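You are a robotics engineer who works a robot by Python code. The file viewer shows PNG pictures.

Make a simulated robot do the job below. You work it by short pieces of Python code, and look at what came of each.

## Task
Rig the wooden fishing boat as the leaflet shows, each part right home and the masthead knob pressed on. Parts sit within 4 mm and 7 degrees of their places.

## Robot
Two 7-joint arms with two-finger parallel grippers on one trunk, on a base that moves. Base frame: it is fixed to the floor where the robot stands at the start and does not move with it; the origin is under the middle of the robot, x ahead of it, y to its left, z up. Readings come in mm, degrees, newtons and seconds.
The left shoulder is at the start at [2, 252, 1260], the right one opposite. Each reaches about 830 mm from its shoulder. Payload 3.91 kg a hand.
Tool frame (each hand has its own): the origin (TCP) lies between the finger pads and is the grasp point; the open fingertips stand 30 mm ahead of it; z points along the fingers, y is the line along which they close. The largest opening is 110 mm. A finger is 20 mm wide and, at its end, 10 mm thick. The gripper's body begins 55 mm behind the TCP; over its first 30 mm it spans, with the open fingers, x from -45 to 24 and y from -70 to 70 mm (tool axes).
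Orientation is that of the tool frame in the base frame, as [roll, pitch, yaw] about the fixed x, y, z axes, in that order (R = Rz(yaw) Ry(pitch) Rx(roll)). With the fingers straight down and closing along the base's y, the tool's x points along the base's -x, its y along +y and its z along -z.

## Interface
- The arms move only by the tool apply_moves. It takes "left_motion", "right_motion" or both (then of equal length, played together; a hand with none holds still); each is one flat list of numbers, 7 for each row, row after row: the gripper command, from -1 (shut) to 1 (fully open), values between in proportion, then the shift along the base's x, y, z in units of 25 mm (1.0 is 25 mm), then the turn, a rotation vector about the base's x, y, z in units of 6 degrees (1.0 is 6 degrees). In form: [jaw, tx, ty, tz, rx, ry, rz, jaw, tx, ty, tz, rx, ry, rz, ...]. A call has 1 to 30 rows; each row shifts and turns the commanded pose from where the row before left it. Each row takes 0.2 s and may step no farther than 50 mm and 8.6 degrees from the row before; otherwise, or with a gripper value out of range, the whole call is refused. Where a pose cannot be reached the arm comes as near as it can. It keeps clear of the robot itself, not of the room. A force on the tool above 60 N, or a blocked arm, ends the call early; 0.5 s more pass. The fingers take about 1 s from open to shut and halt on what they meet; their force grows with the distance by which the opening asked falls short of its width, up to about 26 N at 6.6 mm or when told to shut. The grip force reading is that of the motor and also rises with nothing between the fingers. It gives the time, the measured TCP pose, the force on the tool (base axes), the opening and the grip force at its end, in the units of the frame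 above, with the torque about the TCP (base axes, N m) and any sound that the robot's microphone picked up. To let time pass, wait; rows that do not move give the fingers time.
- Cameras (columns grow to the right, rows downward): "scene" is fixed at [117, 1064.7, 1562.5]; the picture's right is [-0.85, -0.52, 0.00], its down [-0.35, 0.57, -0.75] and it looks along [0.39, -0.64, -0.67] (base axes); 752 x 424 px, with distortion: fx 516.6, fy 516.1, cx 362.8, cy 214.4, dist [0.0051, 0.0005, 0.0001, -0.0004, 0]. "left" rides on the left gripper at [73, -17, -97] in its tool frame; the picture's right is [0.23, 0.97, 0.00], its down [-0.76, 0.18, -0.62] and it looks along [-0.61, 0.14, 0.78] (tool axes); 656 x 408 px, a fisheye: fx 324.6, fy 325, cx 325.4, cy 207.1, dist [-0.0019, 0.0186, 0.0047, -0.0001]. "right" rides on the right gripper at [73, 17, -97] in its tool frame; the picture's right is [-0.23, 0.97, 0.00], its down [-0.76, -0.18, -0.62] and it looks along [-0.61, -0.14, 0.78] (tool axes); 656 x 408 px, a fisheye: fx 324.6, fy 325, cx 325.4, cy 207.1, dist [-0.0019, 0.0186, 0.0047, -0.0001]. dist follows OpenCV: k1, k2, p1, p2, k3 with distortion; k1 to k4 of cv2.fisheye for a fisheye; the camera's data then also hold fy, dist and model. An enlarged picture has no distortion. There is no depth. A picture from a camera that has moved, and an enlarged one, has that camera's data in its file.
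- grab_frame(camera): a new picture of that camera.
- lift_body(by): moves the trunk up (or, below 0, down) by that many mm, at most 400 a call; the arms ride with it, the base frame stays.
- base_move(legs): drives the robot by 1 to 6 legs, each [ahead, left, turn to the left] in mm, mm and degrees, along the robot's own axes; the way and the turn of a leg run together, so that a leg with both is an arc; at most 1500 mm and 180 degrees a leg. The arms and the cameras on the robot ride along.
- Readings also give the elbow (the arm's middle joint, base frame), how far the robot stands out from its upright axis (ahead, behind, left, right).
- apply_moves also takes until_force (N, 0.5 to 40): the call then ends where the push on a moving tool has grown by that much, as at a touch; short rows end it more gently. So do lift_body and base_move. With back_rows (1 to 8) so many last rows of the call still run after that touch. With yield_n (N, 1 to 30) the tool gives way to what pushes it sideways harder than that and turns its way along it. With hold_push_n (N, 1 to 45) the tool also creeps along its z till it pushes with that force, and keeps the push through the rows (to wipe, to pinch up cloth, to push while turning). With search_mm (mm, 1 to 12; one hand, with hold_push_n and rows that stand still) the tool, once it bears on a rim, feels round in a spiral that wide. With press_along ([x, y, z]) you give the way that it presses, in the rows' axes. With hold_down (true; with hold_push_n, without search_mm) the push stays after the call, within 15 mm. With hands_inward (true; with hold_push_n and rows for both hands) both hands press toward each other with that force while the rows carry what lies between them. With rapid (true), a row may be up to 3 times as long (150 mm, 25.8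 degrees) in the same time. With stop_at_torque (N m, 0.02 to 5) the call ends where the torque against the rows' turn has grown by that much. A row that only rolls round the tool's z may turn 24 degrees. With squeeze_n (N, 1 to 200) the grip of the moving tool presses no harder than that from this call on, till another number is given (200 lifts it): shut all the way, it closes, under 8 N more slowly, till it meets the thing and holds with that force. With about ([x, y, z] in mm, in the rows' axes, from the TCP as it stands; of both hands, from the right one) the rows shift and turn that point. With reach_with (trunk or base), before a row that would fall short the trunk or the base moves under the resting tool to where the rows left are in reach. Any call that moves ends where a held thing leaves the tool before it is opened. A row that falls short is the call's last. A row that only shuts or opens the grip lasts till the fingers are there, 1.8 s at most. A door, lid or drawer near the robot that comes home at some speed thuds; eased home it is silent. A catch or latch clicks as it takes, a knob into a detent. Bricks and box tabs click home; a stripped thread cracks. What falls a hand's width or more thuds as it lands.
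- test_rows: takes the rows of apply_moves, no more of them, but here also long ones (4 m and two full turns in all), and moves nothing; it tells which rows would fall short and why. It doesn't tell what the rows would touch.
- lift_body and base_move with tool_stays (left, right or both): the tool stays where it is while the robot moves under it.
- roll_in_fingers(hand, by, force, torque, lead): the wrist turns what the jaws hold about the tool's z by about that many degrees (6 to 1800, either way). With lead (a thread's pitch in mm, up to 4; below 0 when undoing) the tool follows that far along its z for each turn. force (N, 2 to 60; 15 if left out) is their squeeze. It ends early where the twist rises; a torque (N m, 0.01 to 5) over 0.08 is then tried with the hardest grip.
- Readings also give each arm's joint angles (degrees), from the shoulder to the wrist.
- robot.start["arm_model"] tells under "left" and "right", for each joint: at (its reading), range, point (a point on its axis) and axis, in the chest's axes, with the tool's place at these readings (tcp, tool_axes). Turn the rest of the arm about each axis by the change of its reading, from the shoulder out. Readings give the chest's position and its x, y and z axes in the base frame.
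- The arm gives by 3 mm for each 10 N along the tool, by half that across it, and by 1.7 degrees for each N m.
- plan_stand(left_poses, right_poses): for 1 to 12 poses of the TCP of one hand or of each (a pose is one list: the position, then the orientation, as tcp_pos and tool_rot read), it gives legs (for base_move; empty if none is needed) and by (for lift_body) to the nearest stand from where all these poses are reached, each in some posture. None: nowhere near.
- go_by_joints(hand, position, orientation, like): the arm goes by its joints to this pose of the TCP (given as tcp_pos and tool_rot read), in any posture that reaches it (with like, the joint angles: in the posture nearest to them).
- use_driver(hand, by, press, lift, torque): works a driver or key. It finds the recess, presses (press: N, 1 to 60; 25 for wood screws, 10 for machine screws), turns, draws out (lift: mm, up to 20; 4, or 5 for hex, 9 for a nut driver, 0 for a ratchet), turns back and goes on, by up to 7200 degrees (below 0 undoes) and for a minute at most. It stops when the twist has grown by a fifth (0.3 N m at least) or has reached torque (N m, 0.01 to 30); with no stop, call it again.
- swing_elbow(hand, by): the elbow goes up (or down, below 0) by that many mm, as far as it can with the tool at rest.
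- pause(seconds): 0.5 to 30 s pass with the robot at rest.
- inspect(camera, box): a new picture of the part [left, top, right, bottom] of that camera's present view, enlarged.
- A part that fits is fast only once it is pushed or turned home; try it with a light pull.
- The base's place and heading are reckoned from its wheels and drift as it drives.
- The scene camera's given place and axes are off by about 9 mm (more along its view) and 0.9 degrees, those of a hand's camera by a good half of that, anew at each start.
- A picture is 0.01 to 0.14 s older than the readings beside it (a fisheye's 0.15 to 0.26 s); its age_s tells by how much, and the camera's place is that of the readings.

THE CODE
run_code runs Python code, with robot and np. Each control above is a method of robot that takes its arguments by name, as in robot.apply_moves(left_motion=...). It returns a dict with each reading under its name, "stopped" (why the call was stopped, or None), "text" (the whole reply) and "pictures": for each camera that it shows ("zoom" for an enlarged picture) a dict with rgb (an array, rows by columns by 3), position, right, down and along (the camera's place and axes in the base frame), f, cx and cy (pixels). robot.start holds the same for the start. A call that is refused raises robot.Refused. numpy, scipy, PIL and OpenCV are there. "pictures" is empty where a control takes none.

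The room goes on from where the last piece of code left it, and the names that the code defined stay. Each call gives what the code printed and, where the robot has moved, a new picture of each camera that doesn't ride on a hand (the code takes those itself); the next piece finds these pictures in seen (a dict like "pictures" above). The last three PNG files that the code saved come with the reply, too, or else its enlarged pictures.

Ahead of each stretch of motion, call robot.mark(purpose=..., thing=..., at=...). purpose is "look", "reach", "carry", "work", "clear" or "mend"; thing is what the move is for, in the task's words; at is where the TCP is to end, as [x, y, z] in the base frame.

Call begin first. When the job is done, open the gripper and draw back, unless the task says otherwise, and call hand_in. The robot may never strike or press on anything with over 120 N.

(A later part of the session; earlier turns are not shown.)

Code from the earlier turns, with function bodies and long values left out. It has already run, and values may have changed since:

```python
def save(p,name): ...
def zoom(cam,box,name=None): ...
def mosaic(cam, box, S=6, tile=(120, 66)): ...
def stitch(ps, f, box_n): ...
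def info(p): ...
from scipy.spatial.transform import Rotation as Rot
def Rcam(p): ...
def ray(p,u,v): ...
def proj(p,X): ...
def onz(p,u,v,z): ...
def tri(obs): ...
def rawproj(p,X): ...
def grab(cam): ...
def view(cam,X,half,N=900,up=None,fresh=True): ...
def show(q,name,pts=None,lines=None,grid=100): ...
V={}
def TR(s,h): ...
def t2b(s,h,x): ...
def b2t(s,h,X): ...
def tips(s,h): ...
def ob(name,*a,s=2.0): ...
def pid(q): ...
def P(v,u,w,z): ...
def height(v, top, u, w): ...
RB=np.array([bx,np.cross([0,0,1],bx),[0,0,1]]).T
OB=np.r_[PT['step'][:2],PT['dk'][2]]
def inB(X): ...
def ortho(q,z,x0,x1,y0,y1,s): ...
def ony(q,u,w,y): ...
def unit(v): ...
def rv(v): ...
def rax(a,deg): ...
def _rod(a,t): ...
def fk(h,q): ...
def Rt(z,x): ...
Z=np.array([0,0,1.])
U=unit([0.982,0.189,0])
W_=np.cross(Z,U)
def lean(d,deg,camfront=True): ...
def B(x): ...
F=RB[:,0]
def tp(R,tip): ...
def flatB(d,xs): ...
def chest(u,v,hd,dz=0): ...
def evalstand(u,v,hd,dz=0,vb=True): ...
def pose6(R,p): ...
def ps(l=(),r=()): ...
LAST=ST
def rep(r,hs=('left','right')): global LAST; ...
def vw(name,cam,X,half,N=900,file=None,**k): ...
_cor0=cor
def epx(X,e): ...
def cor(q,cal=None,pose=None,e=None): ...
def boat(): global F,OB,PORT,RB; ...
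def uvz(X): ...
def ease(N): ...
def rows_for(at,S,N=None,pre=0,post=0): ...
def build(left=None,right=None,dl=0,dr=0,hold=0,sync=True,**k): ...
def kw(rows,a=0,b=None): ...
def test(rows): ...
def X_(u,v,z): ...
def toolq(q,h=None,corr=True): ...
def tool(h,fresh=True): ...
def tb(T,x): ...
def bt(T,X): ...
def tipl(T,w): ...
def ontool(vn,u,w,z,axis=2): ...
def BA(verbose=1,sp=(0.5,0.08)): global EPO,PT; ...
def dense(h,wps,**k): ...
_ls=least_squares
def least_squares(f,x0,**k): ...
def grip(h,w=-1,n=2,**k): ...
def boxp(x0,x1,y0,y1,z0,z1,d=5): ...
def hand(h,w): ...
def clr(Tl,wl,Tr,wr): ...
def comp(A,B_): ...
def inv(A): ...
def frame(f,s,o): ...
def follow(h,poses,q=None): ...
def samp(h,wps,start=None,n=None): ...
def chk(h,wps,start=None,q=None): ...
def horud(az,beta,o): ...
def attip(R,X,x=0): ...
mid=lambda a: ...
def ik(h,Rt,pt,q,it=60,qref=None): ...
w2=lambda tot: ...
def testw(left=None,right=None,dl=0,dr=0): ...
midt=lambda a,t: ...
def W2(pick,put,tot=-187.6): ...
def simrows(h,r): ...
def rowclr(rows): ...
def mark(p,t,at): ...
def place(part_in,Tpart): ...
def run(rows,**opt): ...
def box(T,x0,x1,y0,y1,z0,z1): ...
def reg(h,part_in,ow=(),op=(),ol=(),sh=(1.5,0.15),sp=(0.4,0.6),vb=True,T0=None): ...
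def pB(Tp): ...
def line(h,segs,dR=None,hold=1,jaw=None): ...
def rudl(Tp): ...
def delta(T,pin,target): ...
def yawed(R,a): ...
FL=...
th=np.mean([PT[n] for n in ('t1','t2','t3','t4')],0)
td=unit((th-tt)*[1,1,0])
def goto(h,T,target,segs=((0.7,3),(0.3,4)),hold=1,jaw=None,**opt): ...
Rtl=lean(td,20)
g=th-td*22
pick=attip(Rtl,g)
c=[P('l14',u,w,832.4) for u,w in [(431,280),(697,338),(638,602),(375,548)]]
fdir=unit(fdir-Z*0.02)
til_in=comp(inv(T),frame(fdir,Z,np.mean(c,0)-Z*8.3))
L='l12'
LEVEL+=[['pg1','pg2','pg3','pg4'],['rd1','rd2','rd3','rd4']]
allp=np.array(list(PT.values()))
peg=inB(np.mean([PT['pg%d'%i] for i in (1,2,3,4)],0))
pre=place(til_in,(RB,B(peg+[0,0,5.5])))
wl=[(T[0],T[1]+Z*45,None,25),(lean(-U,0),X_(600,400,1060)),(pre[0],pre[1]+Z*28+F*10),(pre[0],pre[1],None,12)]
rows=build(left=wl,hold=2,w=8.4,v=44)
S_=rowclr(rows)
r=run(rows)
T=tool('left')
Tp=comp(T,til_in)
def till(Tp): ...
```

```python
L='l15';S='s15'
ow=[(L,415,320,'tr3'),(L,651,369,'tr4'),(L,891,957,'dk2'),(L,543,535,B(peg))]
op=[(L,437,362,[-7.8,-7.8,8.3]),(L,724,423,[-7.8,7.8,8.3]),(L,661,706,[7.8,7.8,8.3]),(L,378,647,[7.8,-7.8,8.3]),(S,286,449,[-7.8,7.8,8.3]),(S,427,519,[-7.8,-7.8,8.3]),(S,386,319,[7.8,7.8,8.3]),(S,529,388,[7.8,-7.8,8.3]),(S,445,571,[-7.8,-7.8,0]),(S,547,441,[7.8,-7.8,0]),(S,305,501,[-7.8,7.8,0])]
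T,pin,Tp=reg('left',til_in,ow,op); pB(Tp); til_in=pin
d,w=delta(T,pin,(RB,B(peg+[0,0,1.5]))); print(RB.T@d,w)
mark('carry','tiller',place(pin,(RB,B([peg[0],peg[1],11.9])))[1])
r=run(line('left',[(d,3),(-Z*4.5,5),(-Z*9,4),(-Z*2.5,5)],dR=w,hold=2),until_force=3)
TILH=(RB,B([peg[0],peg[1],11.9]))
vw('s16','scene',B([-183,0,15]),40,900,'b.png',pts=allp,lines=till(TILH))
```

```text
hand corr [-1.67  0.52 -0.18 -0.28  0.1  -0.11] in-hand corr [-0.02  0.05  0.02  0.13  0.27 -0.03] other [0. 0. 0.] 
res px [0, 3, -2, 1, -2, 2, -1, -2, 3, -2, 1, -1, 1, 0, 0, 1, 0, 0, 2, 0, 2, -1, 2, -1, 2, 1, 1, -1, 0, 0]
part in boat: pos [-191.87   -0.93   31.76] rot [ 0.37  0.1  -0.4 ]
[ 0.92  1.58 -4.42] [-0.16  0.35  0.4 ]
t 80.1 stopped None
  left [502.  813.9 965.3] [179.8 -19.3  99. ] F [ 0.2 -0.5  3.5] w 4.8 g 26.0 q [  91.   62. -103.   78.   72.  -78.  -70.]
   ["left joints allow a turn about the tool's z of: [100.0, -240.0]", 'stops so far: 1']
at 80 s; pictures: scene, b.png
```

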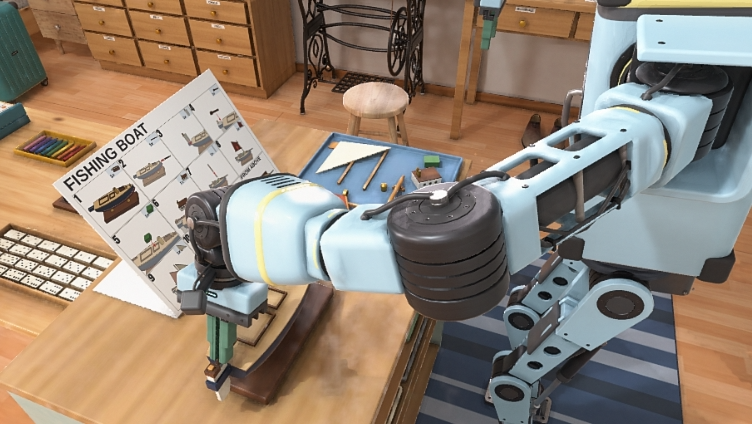

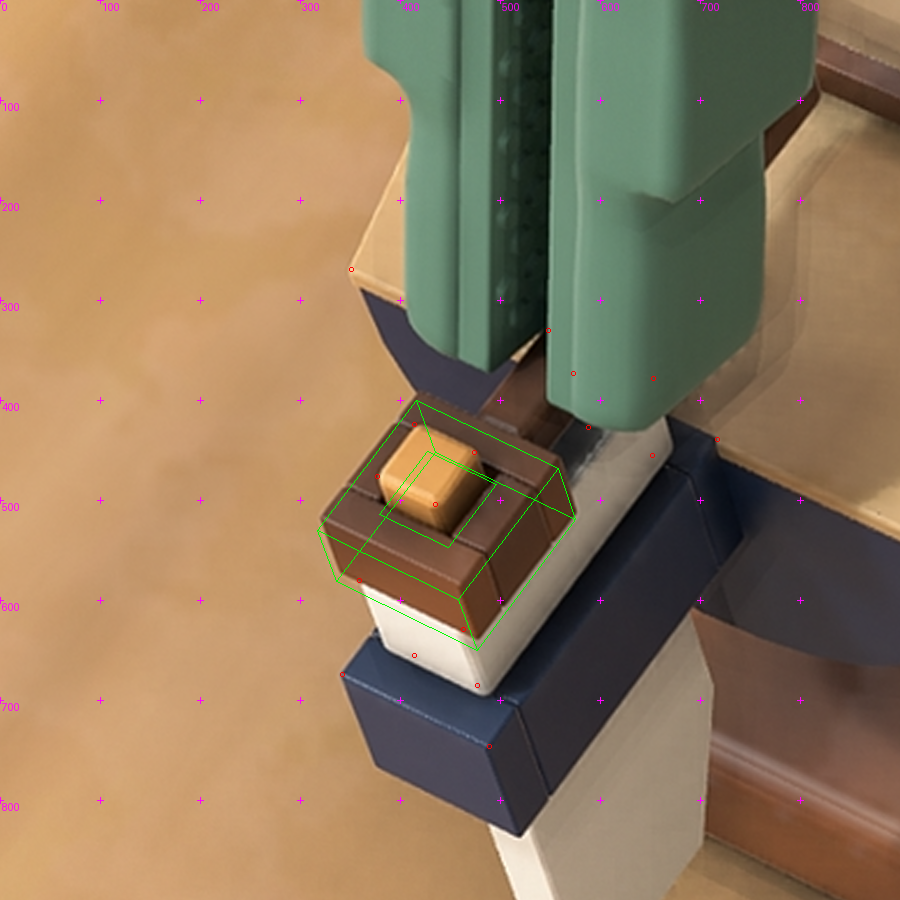

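```python
T=tool('left'); mark('clear','tiller',T[1]+Z*40)
grip('left',17,n=2)
hc=np.mean([PT['H%d'%i] for i in (1,2,3,4)],0); hd=unit((PT['H4']+PT['H3']-PT['H1']-PT['H2'])*[1,1,0]); print(uvz(hc),uvz(hd),np.linalg.norm(PT['H1']-PT['H2']),np.linalg.norm(PT['H1']-PT['H4']),hc[2]-FL)
Rh=lean(-hd,12,False); g=hc.copy(); g[2]=FL+8; g=g-hd*1.0; pick=attip(Rh,g)
wl=[(T[0],T[1]+Z*42,None,25),(lean(-F,0),X_(590,450,1040),40),(Rh,pick[1]+Z*75+W_*20,48),(Rh,pick[1]+Z*24,48,18)]
rows=build(left=wl,hold=2,w=8.4,v=44); test(rows); S_=rowclr(rows)
print([np.round(inB(tb(l[:2],[0,0,30]))).tolist() for l in S_['left'][::2]])
testw(left=[w[:2] for w in wl]+[pick])
```

```text
t 80.9 stopped None
  left [500.7 813.4 963.9] [-179.9  -19.1   98.7] F [ 1.  -0.9 -0.4] w 16.8 g 0.1 q [  91.   62. -103.   78.   72.  -78.  -70.]
   ["left joints allow a turn about the tool's z of: [100.0, -240.0]", 'stops so far: 1']
[525.25  12.14 839.23] [-0.33  0.94 -0.  ] 35.209132471283475 27.627923331209782 15.012131371042983
25 rows: every row is in reach
hand clearance [776, 772, 756, 733, 705, 677, 643, 608, 570, 530, 489, 448, 407, 367, 327, 288, 250, 215, 192, 180, 178, 176, 175, 175, 175]
[[-169.0, 0.0, 25.0], [-140.0, -5.0, 58.0], [-64.0, -19.0, 73.0], [22.0, -34.0, 83.0], [107.0, -48.0, 84.0], [191.0, -59.0, 68.0], [274.0, -69.0, 48.0], [357.0, -79.0, 28.0], [441.0, -89.0, 8.0], [506.0, -96.0, -16.0], [531.0, -98.0, -46.0], [538.0, -98.0, -62.0], [538.0, -98.0, -62.0]]
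every row is in reach
at 81 s; pictures: scene
```

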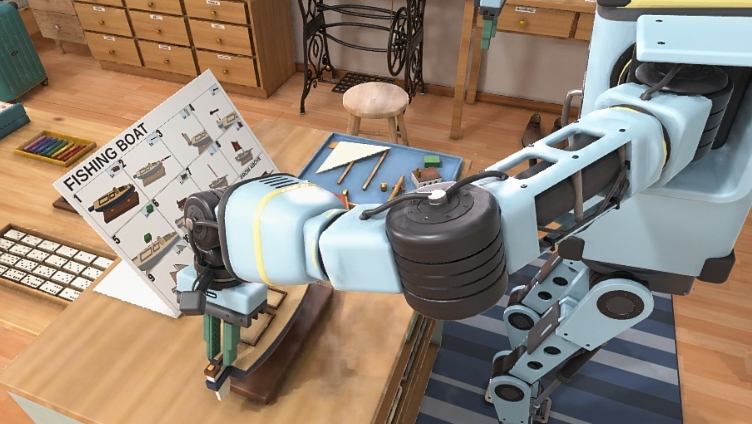

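```python
mark('reach','hatch',pick[1]); r=run(rows)
T=tool('left'); vw('l17','left',X_(520,35,838),60,1100,'a.png',pts=allp,lines=tipl(T,48))
vw('s17','scene',B([-175,0,15]),45,900,'b.png',pts=allp,lines=till(TILH)+box(TILH,7.8,55,-3,3,1.1,7.1))
```

```text
t 86.0 stopped None
  left [511.1 115.7 884.8] [179.8  12.2 119.7] F [-0.7 -0.4  0.3] w 47.9 g 0.1 q [  76.   -6. -100.   78.   67.  -67.   19.]
   ["left joints allow a turn about the tool's z of: [190.0, -170.0]", 'stops so far: 1']
at 86 s; pictures: scene, a.png, b.png
```

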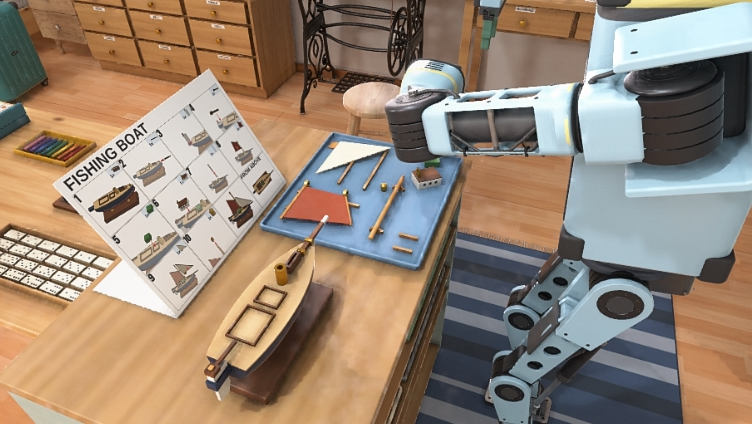

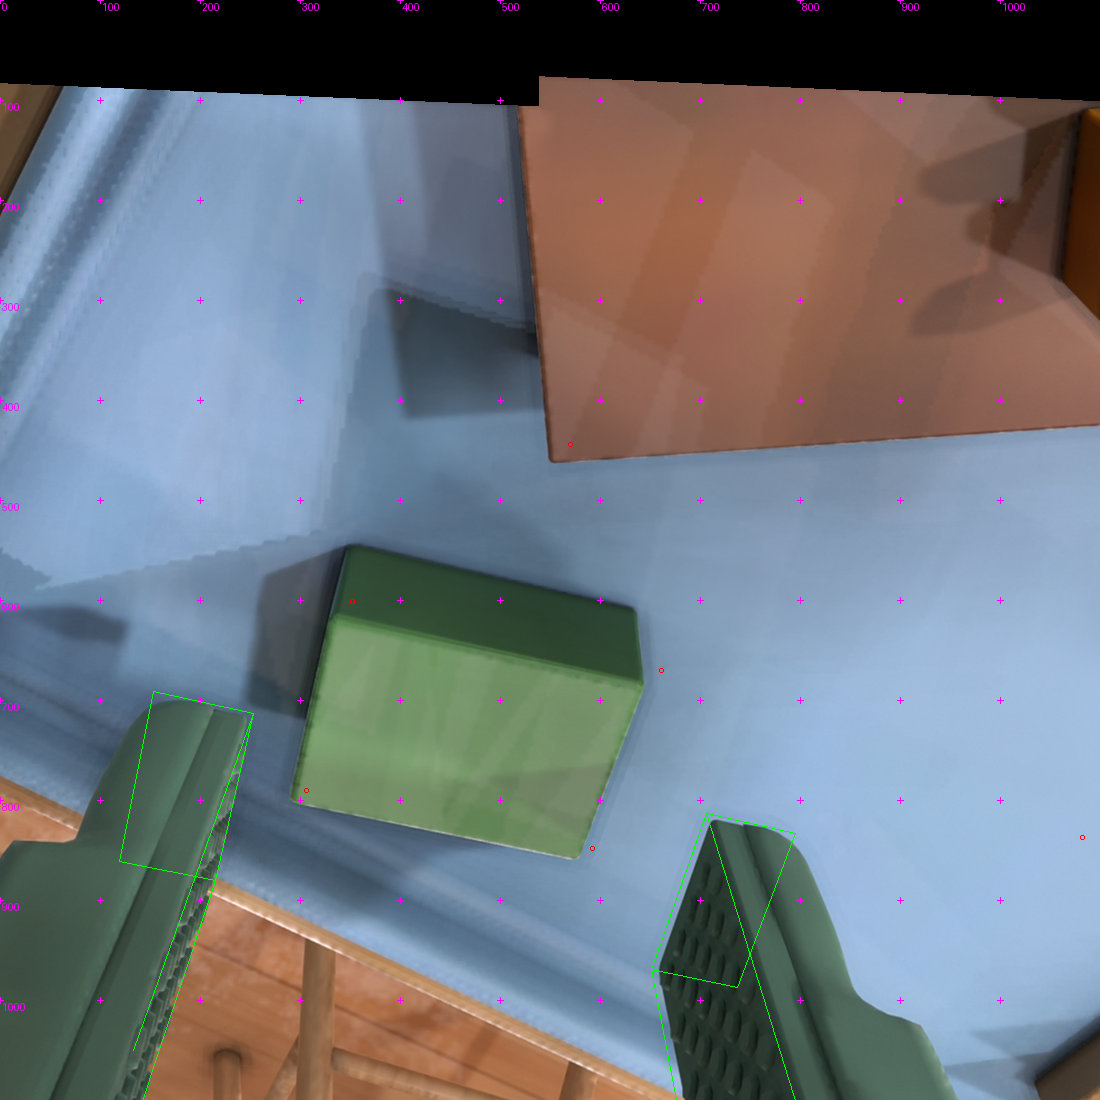

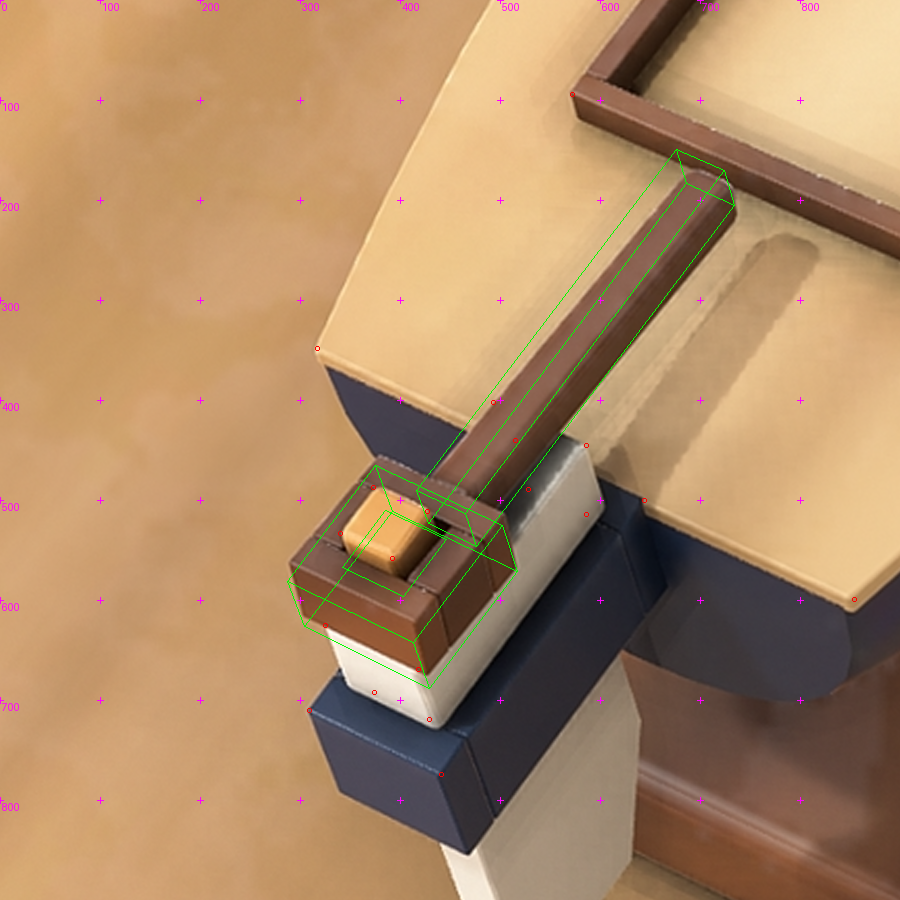

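```python
def pnp(Tp0,op,ol=(),sp=(2,5)):
    def un(x): return comp(Tp0,(rv(np.radians(x[3:])),x[:3]))
    def res(x):
        Tp=un(x); r=[(proj(cor(V[v]),tb(Tp,xp))-[u,w])/2 for v,u,w,xp in op]
        for v,u,w,a,b in ol:
            c=cor(V[v]); A_,B2=proj(c,tb(Tp,a)),proj(c,tb(Tp,b)); d=unit(B2-A_); e=np.array([u,w])-A_; r.append([(d[0]*e[1]-d[1]*e[0])/2.0])
        return np.concatenate(r+[x/(np.repeat(sp,3) if len(sp)==2 else np.array(sp))])
    s=_ls(res,np.zeros(6)); print('offset',s.x,'res',np.round(s.fun[:-6]*2).astype(int).tolist()); return un(s.x)
S='s17'
pnp(TILH,[(S,288,563,[-7.8,7.8,8.3]),(S,420,621,[-7.8,-7.8,8.3]),(S,379,455,[7.8,7.8,8.3]),(S,510,511,[7.8,-7.8,8.3]),(S,428,674,[-7.8,-7.8,0]),(S,302,616,[-7.8,7.8,0]),(S,519,563,[7.8,-7.8,0]),(S,713,176,[55,0,7.1])],sp=(0.6,0.6,0.8,5,5,5))
I_=(np.eye(3),np.zeros(3)); L='l17'
T,_,_=reg('left',I_,[(L,332,616,'H3'),(L,644,686,'H4'),(L,579,860,'H1'),(L,290,802,'H2'),(L,550,462,'cB')])
r=goto('left',T,pick,segs=((0.8,3),(0.2,2)),hold=0)
grip('left',n=3)
T=tool('left'); vw('l18','left',tb(T,[0,0,30]),36,1000,'a.png',pts=allp,lines=tipl(T,LAST['left_gripper_width']))
```

```text
offset [ 0.57  0.07  0.99 -0.88  5.34  0.07] res [2, -1, -4, 1, 2, 0, -3, 2, 1, -1, 2, -2, 0, 2, -2, 0]
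hand corr [ 0.42  2.32 -0.8  -0.02 -0.02 -0.02] in-hand corr [0. 0. 0. 0. 0. 0.] other [0. 0. 0.] 
res px [3, 0, 0, -2, -2, 1, 0, 1, 0, -1]
t 87.4 stopped None
  left [511.9 115.  863.9] [179.9  12.2 120.2] F [-0.3 -0.3 -0.1] w 47.9 g 0.1 q [  74.   -7. -101.   75.   66.  -65.   18.]
   ["left joints allow a turn about the tool's z of: [190.0, -170.0]", 'stops so far: 1']
t 88.4 stopped None
  left [512.2 114.5 863.9] [180.   11.8 120.3] F [ 0.1 -0.7 -0.4] w 34.8 g 25.9 q [  74.   -7. -101.   74.   66.  -66.   18.]
   ["left joints allow a turn about the tool's z of: [190.0, -170.0]", 'stops so far: 1']
at 88 s; pictures: scene, a.png
```

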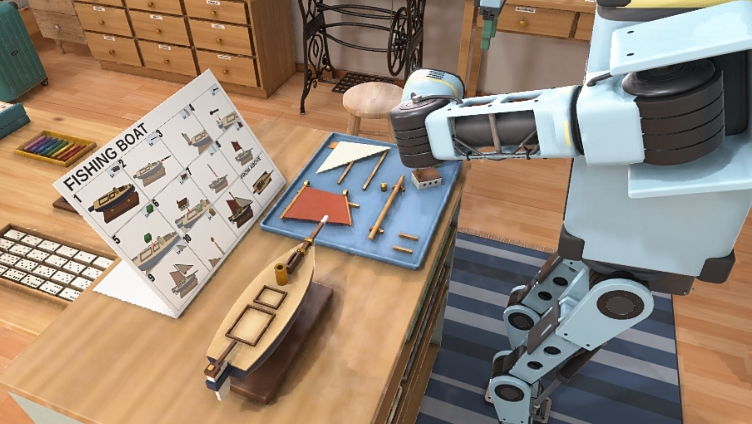

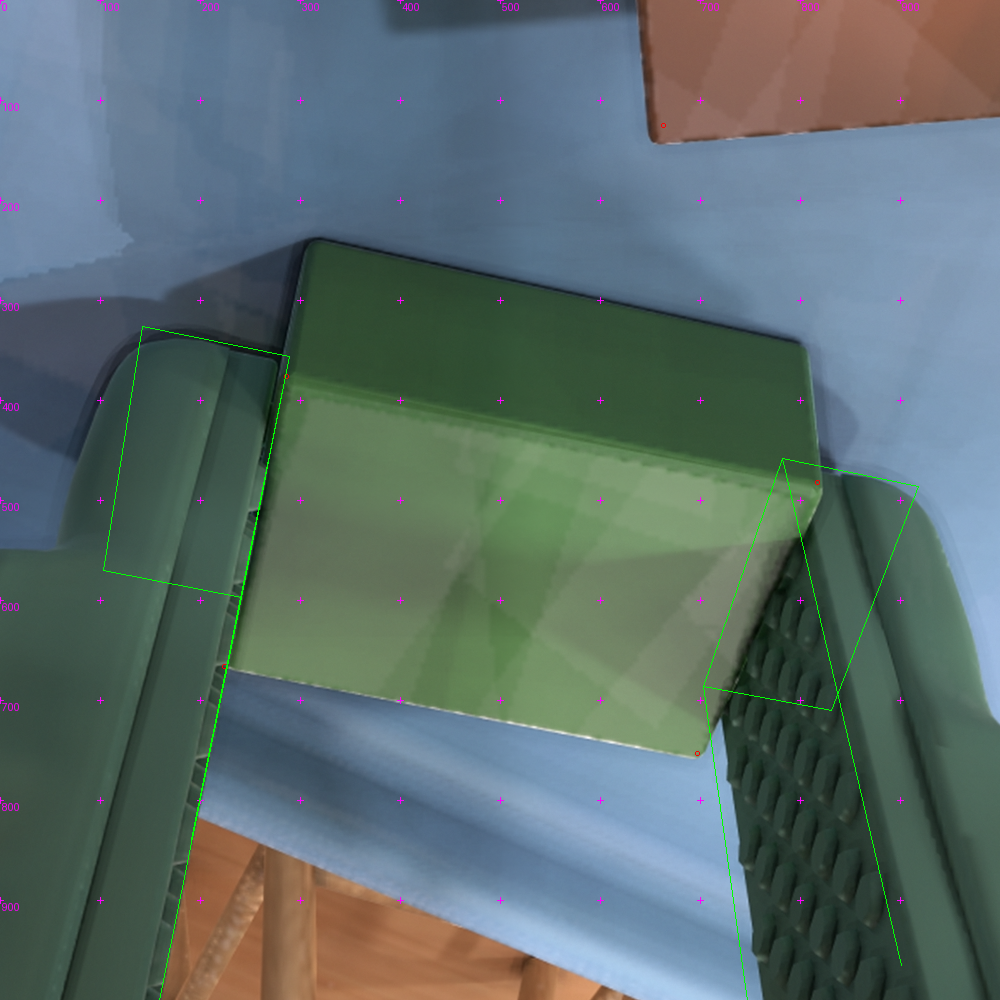

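```python
hat_in=comp(inv(T),frame(-hd,Z,np.r_[hc[:2],FL]+hd*-0.3))
sfc=inB(np.mean([PT['sf%d'%i] for i in (1,2,3,4)],0)); lfc=inB(np.mean([PT['lf%d'%i] for i in (1,2,3,4)],0)); print(sfc,lfc,[inB(PT[n]) for n in ('sf1','sf2','sf3','sf4','lf1','lf2','lf3','lf4')])
pre=place(hat_in,(RB,B([sfc[0],sfc[1],11])))
wl=[(T[0],T[1]+Z*70,None,30),(pre[0],X_(590,450,1025)),(pre[0],pre[1]+Z*45),(pre[0],pre[1],None,16)]
rows=build(left=wl,hold=2,w=8.4,v=44); test(rows); S_=rowclr(rows)
print([np.round(inB(comp(l[:2],hat_in)[1])).tolist() for l in S_['left']])
```

```text
[-38.19  -0.05   4.91] [-95.95  -0.04   4.92] [array([-20.7 ,  21.35,   4.89]), array([-20.85, -21.33,   4.91]), array([-55.77, -21.47,   4.93]), array([-55.43,  21.25,   4.91]), array([-64.72,  25.39,   4.91]), array([-64.66, -25.36,   4.91]), array([-127.12,  -25.47,    4.94]), array([-127.29,   25.27,    4.9 ])]
23 rows: every row is in reach
hand clearance [177, 172, 179, 200, 235, 276, 317, 358, 401, 444, 487, 530, 573, 615, 656, 695, 722, 738, 743, 744, 744, 744, 744]
[[537.0, -98.0, -85.0], [537.0, -98.0, -58.0], [522.0, -96.0, -36.0], [497.0, -93.0, -19.0], [460.0, -89.0, -8.0], [419.0, -84.0, 1.0], [377.0, -79.0, 10.0], [336.0, -75.0, 19.0], [294.0, -70.0, 28.0], [253.0, -65.0, 36.0], [211.0, -60.0, 45.0], [170.0, -55.0, 54.0], [129.0, -49.0, 61.0], [88.0, -40.0, 64.0], [47.0, -29.0, 63.0], [9.0, -16.0, 59.0], [-19.0, -7.0, 52.0], [-34.0, -1.0, 41.0], [-38.0, -0.0, 27.0], [-38.0, -0.0, 15.0], [-38.0, -0.0, 11.0], [-38.0, -0.0, 11.0], [-38.0, -0.0, 11.0]]
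at 88 s; pictures: scene
```

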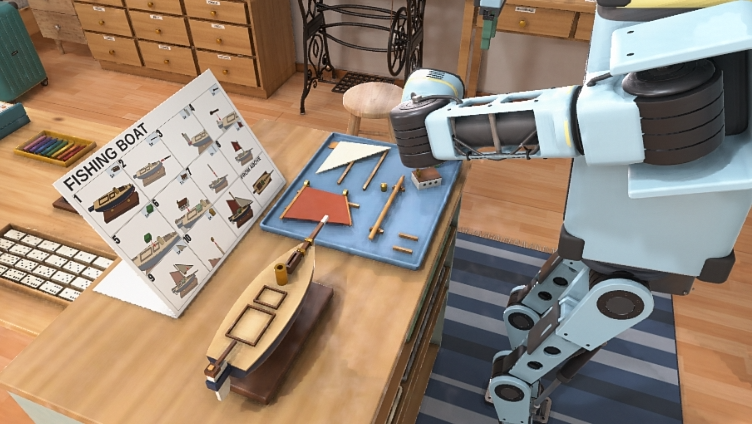

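```python
mark('carry','hatch',pre[1]); r=run(rows)
T=tool('left'); Tp=comp(T,hat_in); pB(Tp)
hatl=lambda Tp: box(Tp,-13.8,13.8,-17.6,17.6,0,15)
vw('l19','left',B([-45,0,10]),48,1100,'a.png',pts=allp,lines=hatl(Tp))
vw('s19','scene',B([-40,0,12]),50,1000,'b.png',pts=allp,lines=hatl(Tp))
```

```text
t 93.1 stopped None
  left [520.4 699.3 969.3] [-179.9   11.6   99.1] F [ 0.2 -0.2  0.9] w 34.8 g 26.1 q [ 84.  62. -90.  81.  98. -75. -75.]
   ["left joints allow a turn about the tool's z of: [90.0, -250.0]", 'stops so far: 1']
part in boat: pos [-38.3    0.92  12.83] rot [-0.23  0.11 -0.13]
at 93 s; pictures: scene, a.png, b.png
```

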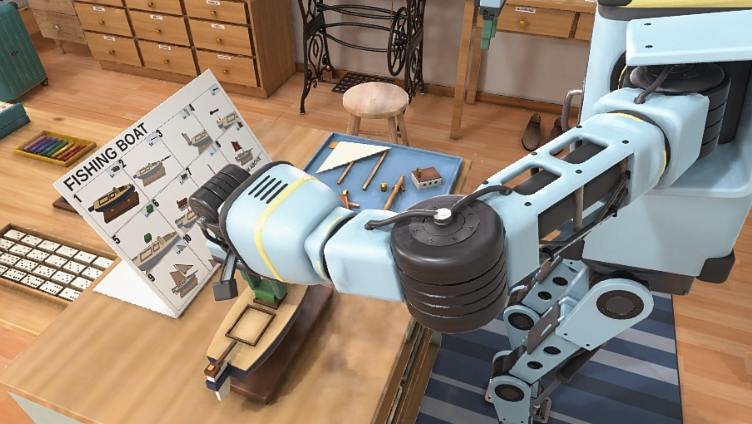

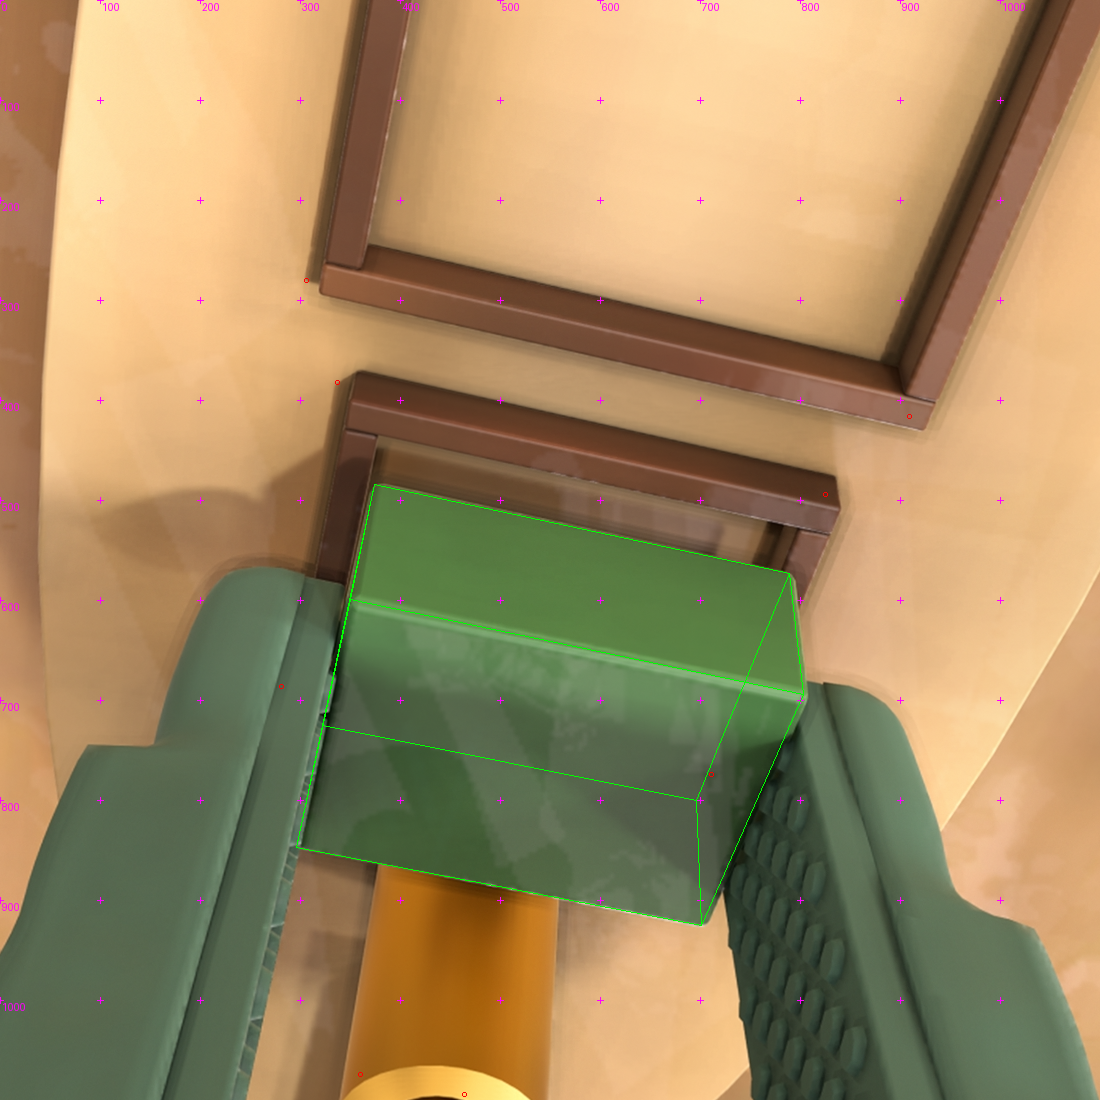

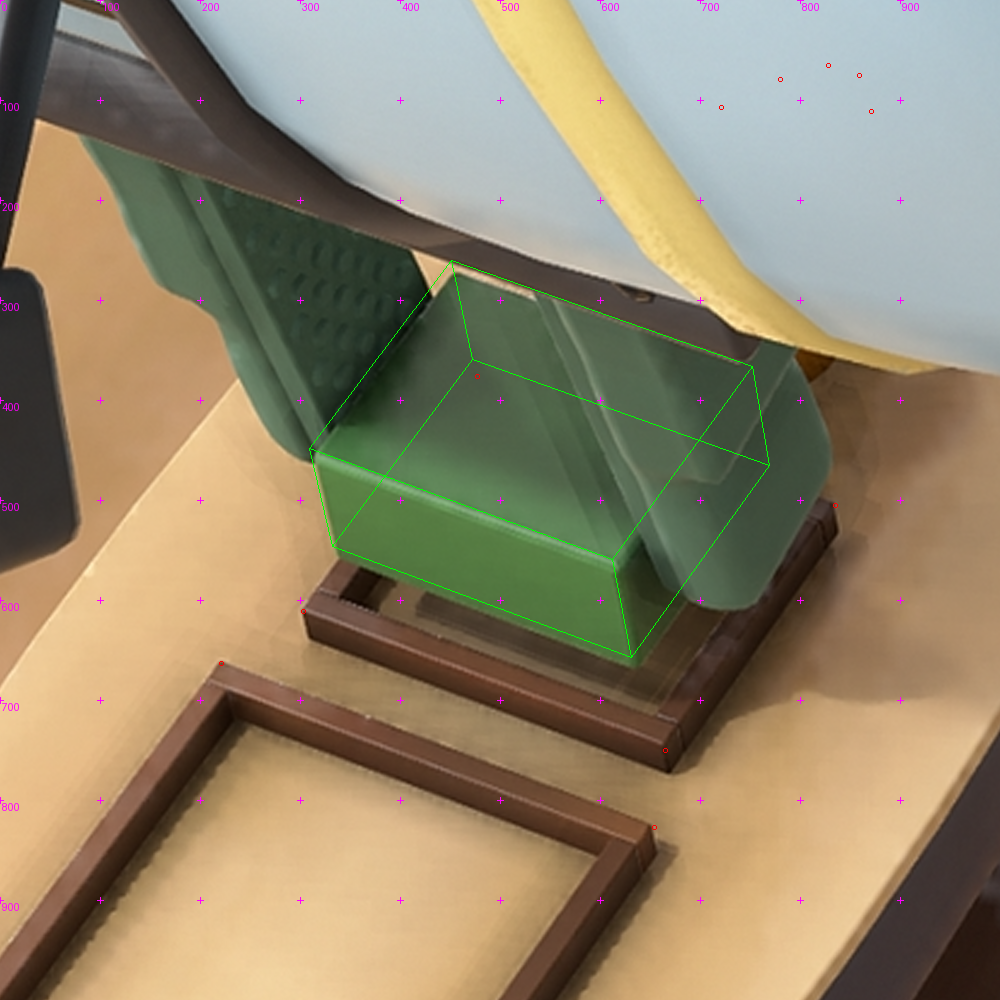

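```python
L='l19';S='s19'
ow=[(L,319,294,'lf2'),(L,924,431,'lf1'),(L,350,400,'sf3'),(L,840,509,'sf4')]
a,b_,c_=13.8,17.6,15
op=[(L,375,484,[-a,-b_,0]),(L,793,574,[-a,b_,0]),(L,807,698,[-a,b_,c_]),(L,703,926,[a,b_,c_]),(L,297,847,[a,-b_,c_]),(S,315,455,[-a,b_,c_]),(S,338,558,[-a,b_,0]),(S,636,668,[-a,-b_,0]),(S,618,566,[-a,-b_,c_]),(S,456,270,[a,b_,c_])]
T,pin,Tp=reg('left',hat_in,ow,op); pB(Tp); hat_in=pin
d,w=delta(T,pin,(RB,B([sfc[0],sfc[1],6.5]))); print(RB.T@d,w)
mark('carry','hatch',place(pin,(RB,B([sfc[0],sfc[1],0.5])))[1])
r=run(line('left',[(d,3),(-Z*4,4),(-Z*2.8,5)],dR=w,hold=2),until_force=3)
HATH=(RB,B([sfc[0],sfc[1],0.5]))
vw('s20','scene',B([-40,0,8]),50,900,'b.png',pts=allp,lines=hatl(HATH))
```

```text
hand corr [-1.36  0.49 -0.49  0.02  0.05 -0.  ] in-hand corr [-0.21  0.14  0.27 -0.14  0.6  -0.11] other [0. 0. 0.] 
res px [2, 0, -2, -1, 0, -4, -2, -1, 2, 2, -1, 1, -1, 0, 0, 0, 1, 2, 0, 3, -1, -1, 1, 0, 0, 3, 2, 2]
part in boat: pos [-39.22  -0.24  12.61] rot [-0.41  0.73 -0.24]
[ 0.55 -0.11 -6.18] [-0.66 -0.52  0.24]
t 95.7 stopped stopped in row 10 (left hand): the force on the tool changed by as much as was asked; the commanded pose now lies on the row's line, as far along as the tool got
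  left [520.9 698.6 959.7] [179.8  12.4  99.3] F [-0.8  0.  -0.1] w 34.8 g 25.7 q [ 85.  62. -92.  80.  99. -72. -75.]
   ["left joints allow a turn about the tool's z of: [90.0, -250.0]", 'stops so far: 1', "stopped in row 10 (left hand): the force on the tool changed by as much as was asked; the commanded pose now lies on the row's line, as far along as the tool got"]
at 96 s; pictures: scene, b.png
```

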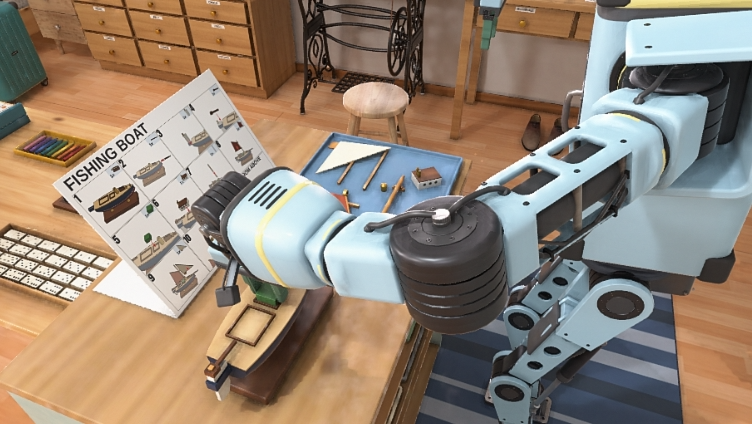

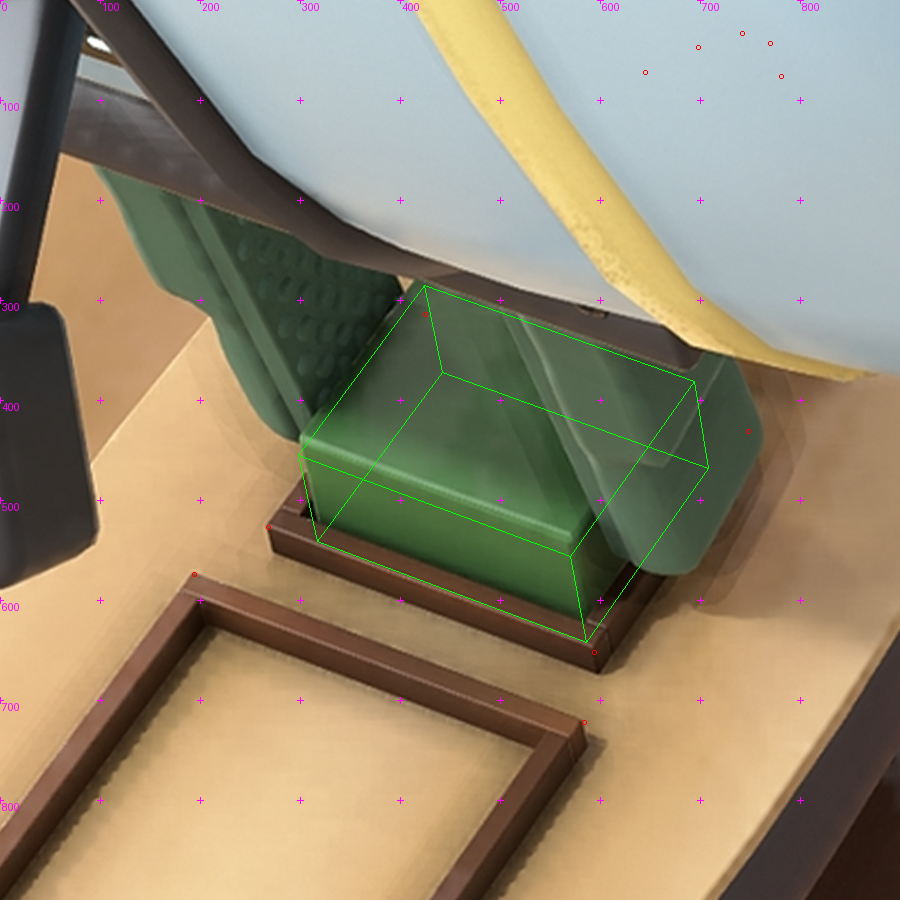

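```python
T=tool('left'); Tp=comp(T,hat_in); pB(Tp)
vw('l20','left',B([-45,0,6]),36,1100,'a.png',pts=allp,lines=hatl(Tp))
vw('s20b','scene',B([-45,0,8]),28,900,'b.png',pts=allp)
```

```text
part in boat: pos [-36.51  -0.41   3.36] rot [-0.07 -0.04 -0.05]
at 96 s; pictures: a.png, b.png
```

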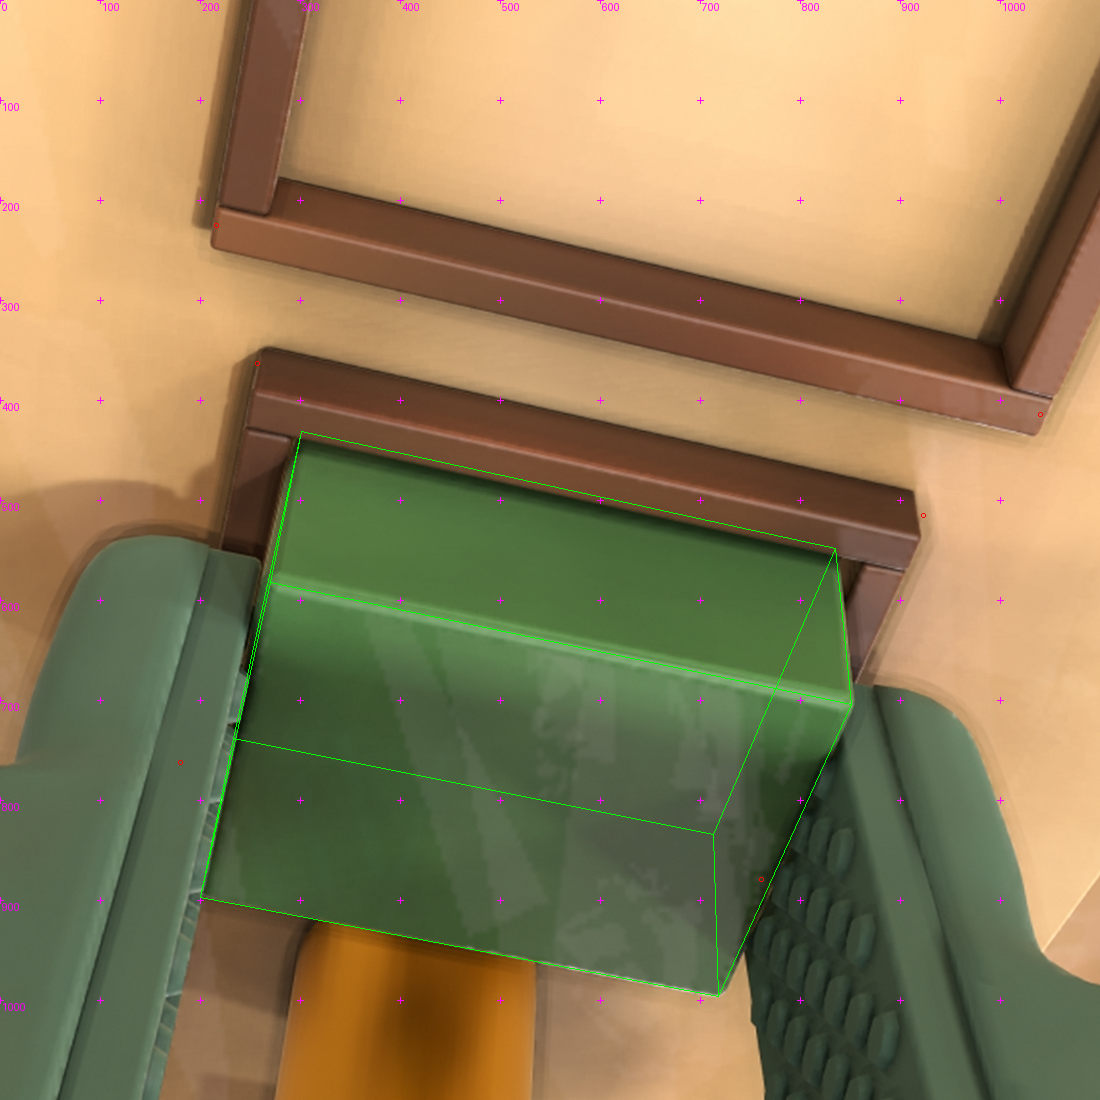

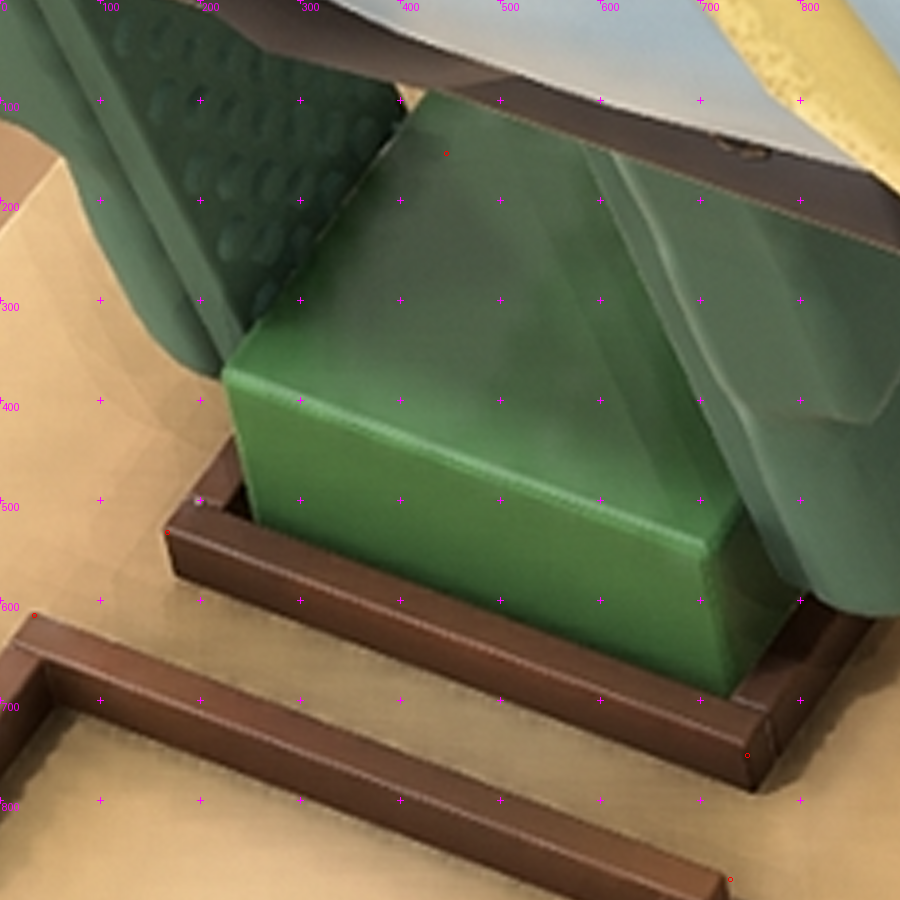

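```python
L='l20';S='s20b'
ow=[(L,210,248,'lf2'),(L,1037,436,'lf1'),(L,252,390,'sf3'),(L,921,538,'sf4')]
op=[(L,852,706,[-a,b_,c_]),(L,718,997,[a,b_,c_]),(L,200,898,[a,-b_,c_]),(L,269,583,[-a,-b_,c_]),(S,222,371,[-a,b_,c_]),(S,708,547,[-a,-b_,c_])]
T,pin,Tp=reg('left',hat_in,ow,op,sp=(0.2,0.3)); pB(Tp)
print('fingertip corners in hatch',[bt(Tp,tb(T,[x,y,30])) for x in (-10,10) for y in (-22,22)])
print('frame foot',height(S,PT['sf4'],175,576)-OB[2],height(S,PT['sf3'],752,793)-OB[2])
for u,w in [(294,438),(862,563),(270,214),(1010,388)]: print('inner',inB(onz(dict(_cor0(V[L],None,{}),position=_cor0(V[L],None,{})['position']+T[1]-toolq(V[L],corr=False)[1]),u,w,PT['sf3'][2])))
```

```text
hand corr [-0.11  1.11 -0.68  0.02  0.05 -0.02] in-hand corr [ 0.03  0.01  0.11 -0.04  0.2  -0.05] other [0. 0. 0.] 
res px [1, 0, -2, -1, 1, -5, -3, -2, 0, 2, 0, 1, 1, 1, 1, 3, 2, 3, 0, 6]
part in boat: pos [-37.62  -0.38   2.78] rot [-0.16  0.18 -0.11]
fingertip corners in hatch [array([ 10.98, -22.17,  10.34]), array([10.69, 21.83, 10.59]), array([ -8.54, -22.27,   5.98]), array([-8.83, 21.73,  6.22])]
frame foot 0.6500513751811923 1.2878667141924325
inner [-52.47 -18.33   4.93]
inner [-52.41  18.58   4.93]
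inner [-67.78 -22.38   4.93]
inner [-67.57  22.7    4.93]
at 96 s; pictures: none, as the robot has not moved
```

```python
r=run(line('left',[(RB@[-0.55,0.35,-0.6],2),(-Z*2.0,3)],hold=2))
vw('s21','scene',B([-45,0,8]),28,900,'b.png',pts=allp,lines=hatl((RB,B([sfc[0],sfc[1],0.9]))))
```

```text
t 97.8 stopped None
  left [520.6 699.6 957.2] [179.1  12.7  99.3] F [0.3 0.1 0.6] w 34.8 g 25.8 q [ 84.  62. -92.  80.  99. -72. -76.]
   ["left joints allow a turn about the tool's z of: [90.0, -250.0]", 'stops so far: 1']
at 98 s; pictures: scene, b.png
```

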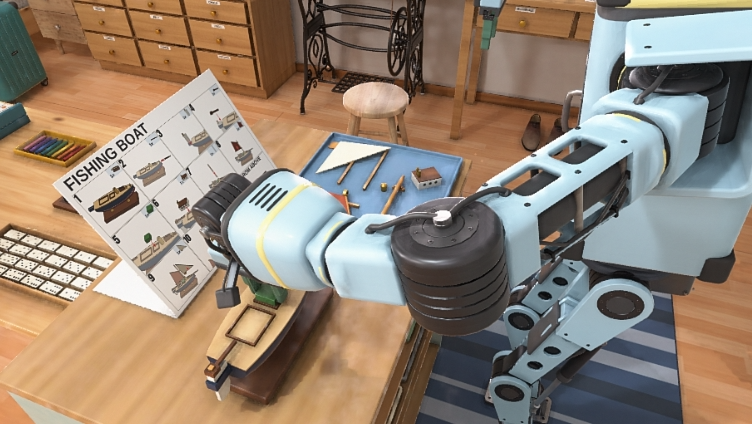

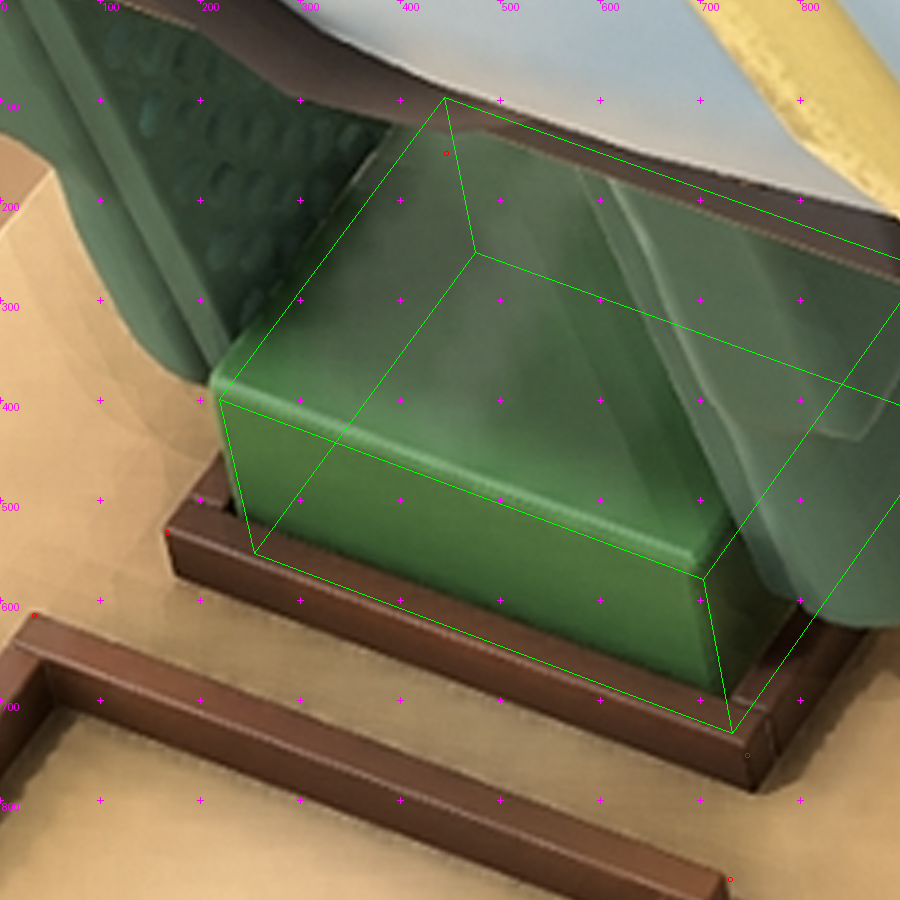

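```python
print([l for l in r['text'].split('\n') if l.startswith('left') and ('force' in l or 'torque' in l)])
T=tool('left'); mark('clear','hatch',T[1]+Z*50)
grip('left',46,n=2)
cc=np.mean([PT[n] for n in ('cA','cB','cC','cD')],0); cd=unit((PT['cA']+PT['cD']-PT['cB']-PT['cC'])*[1,1,0]); CL=np.linalg.norm(PT['cA']-PT['cB']); CW=np.linalg.norm(PT['cA']-PT['cD']); CH=cc[2]-FL; print(uvz(cc),uvz(cd),CL,CW,CH)
Rcb=lean(cd,8); g=cc-cd*3; g[2]=FL+10; pick=attip(Rcb,g)
wl=[(T[0],T[1]+Z*50,None,25),(lean(-F,0),X_(590,440,1035),55),(Rcb,pick[1]+Z*85+W_*20,58),(Rcb,pick[1]+Z*28,58,18)]
rows=build(left=wl,hold=2,w=8.4,v=44); test(rows); S_=rowclr(rows)
print([np.round(inB(tb(l[:2],[0,0,30]))).tolist() for l in S_['left'][::2]])
testw(left=[w[:2] for w in wl]+[pick])
```

```text
['left_ft_force: [0.3, 0.1, 0.6]', 'left_mean force: [-0.19, -0.12, -0.04]', 'left_ft_torque: [0.01, -0.01, -0.01]', 'left_grasp_force: 25.8']
t 98.5 stopped None
  left [520.7 699.5 957.3] [179.1  12.7  99.3] F [ 0.2 -0.5  0.1] w 45.7 g 0.0 q [ 84.  62. -92.  80.  99. -72. -76.]
   ["left joints allow a turn about the tool's z of: [90.0, -250.0]", 'stops so far: 1']
[518.22  85.93 847.62] [ 0.77  0.63 -0.  ] 55.486599765349375 43.51476244546075 23.41034208767303
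21 rows: every row is in reach
hand clearance [744, 739, 717, 683, 638, 594, 550, 501, 451, 401, 352, 306, 261, 227, 206, 193, 187, 182, 181, 181, 181]
[[-35.0, 1.0, 18.0], [-14.0, -7.0, 56.0], [52.0, -29.0, 76.0], [132.0, -51.0, 77.0], [214.0, -68.0, 59.0], [296.0, -83.0, 38.0], [378.0, -98.0, 18.0], [439.0, -108.0, -7.0], [459.0, -110.0, -39.0], [465.0, -110.0, -56.0], [465.0, -110.0, -56.0]]
every row is in reach
at 99 s; pictures: scene
```

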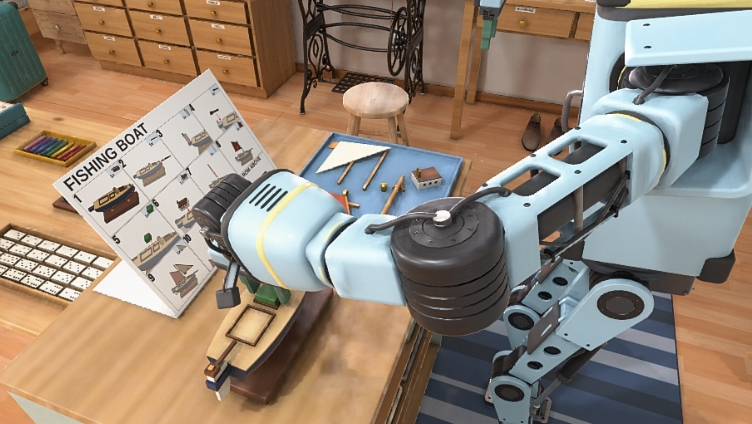

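```python
mark('reach','cabin',pick[1]); r=run(rows)
T=tool('left'); vw('l22','left',cc,55,1100,'a.png',pts=allp,lines=tipl(T,58))
HATH=(RB,B([sfc[0],sfc[1],0.9]))
vw('s22','scene',B([-38,0,8]),35,900,'b.png',pts=allp,lines=hatl(HATH))
```

```text
t 103.4 stopped None
  left [488.8 179.2 891.9] [-179.7   -8.8   50.7] F [ 0.1 -0.3  0.1] w 57.5 g 0.2 q [  80.   -5. -104.   84.   69.  -82.  -45.]
   ["left joints allow a turn about the tool's z of: [130.0, -240.0]", 'stops so far: 1']
at 103 s; pictures: scene, a.png, b.png
```

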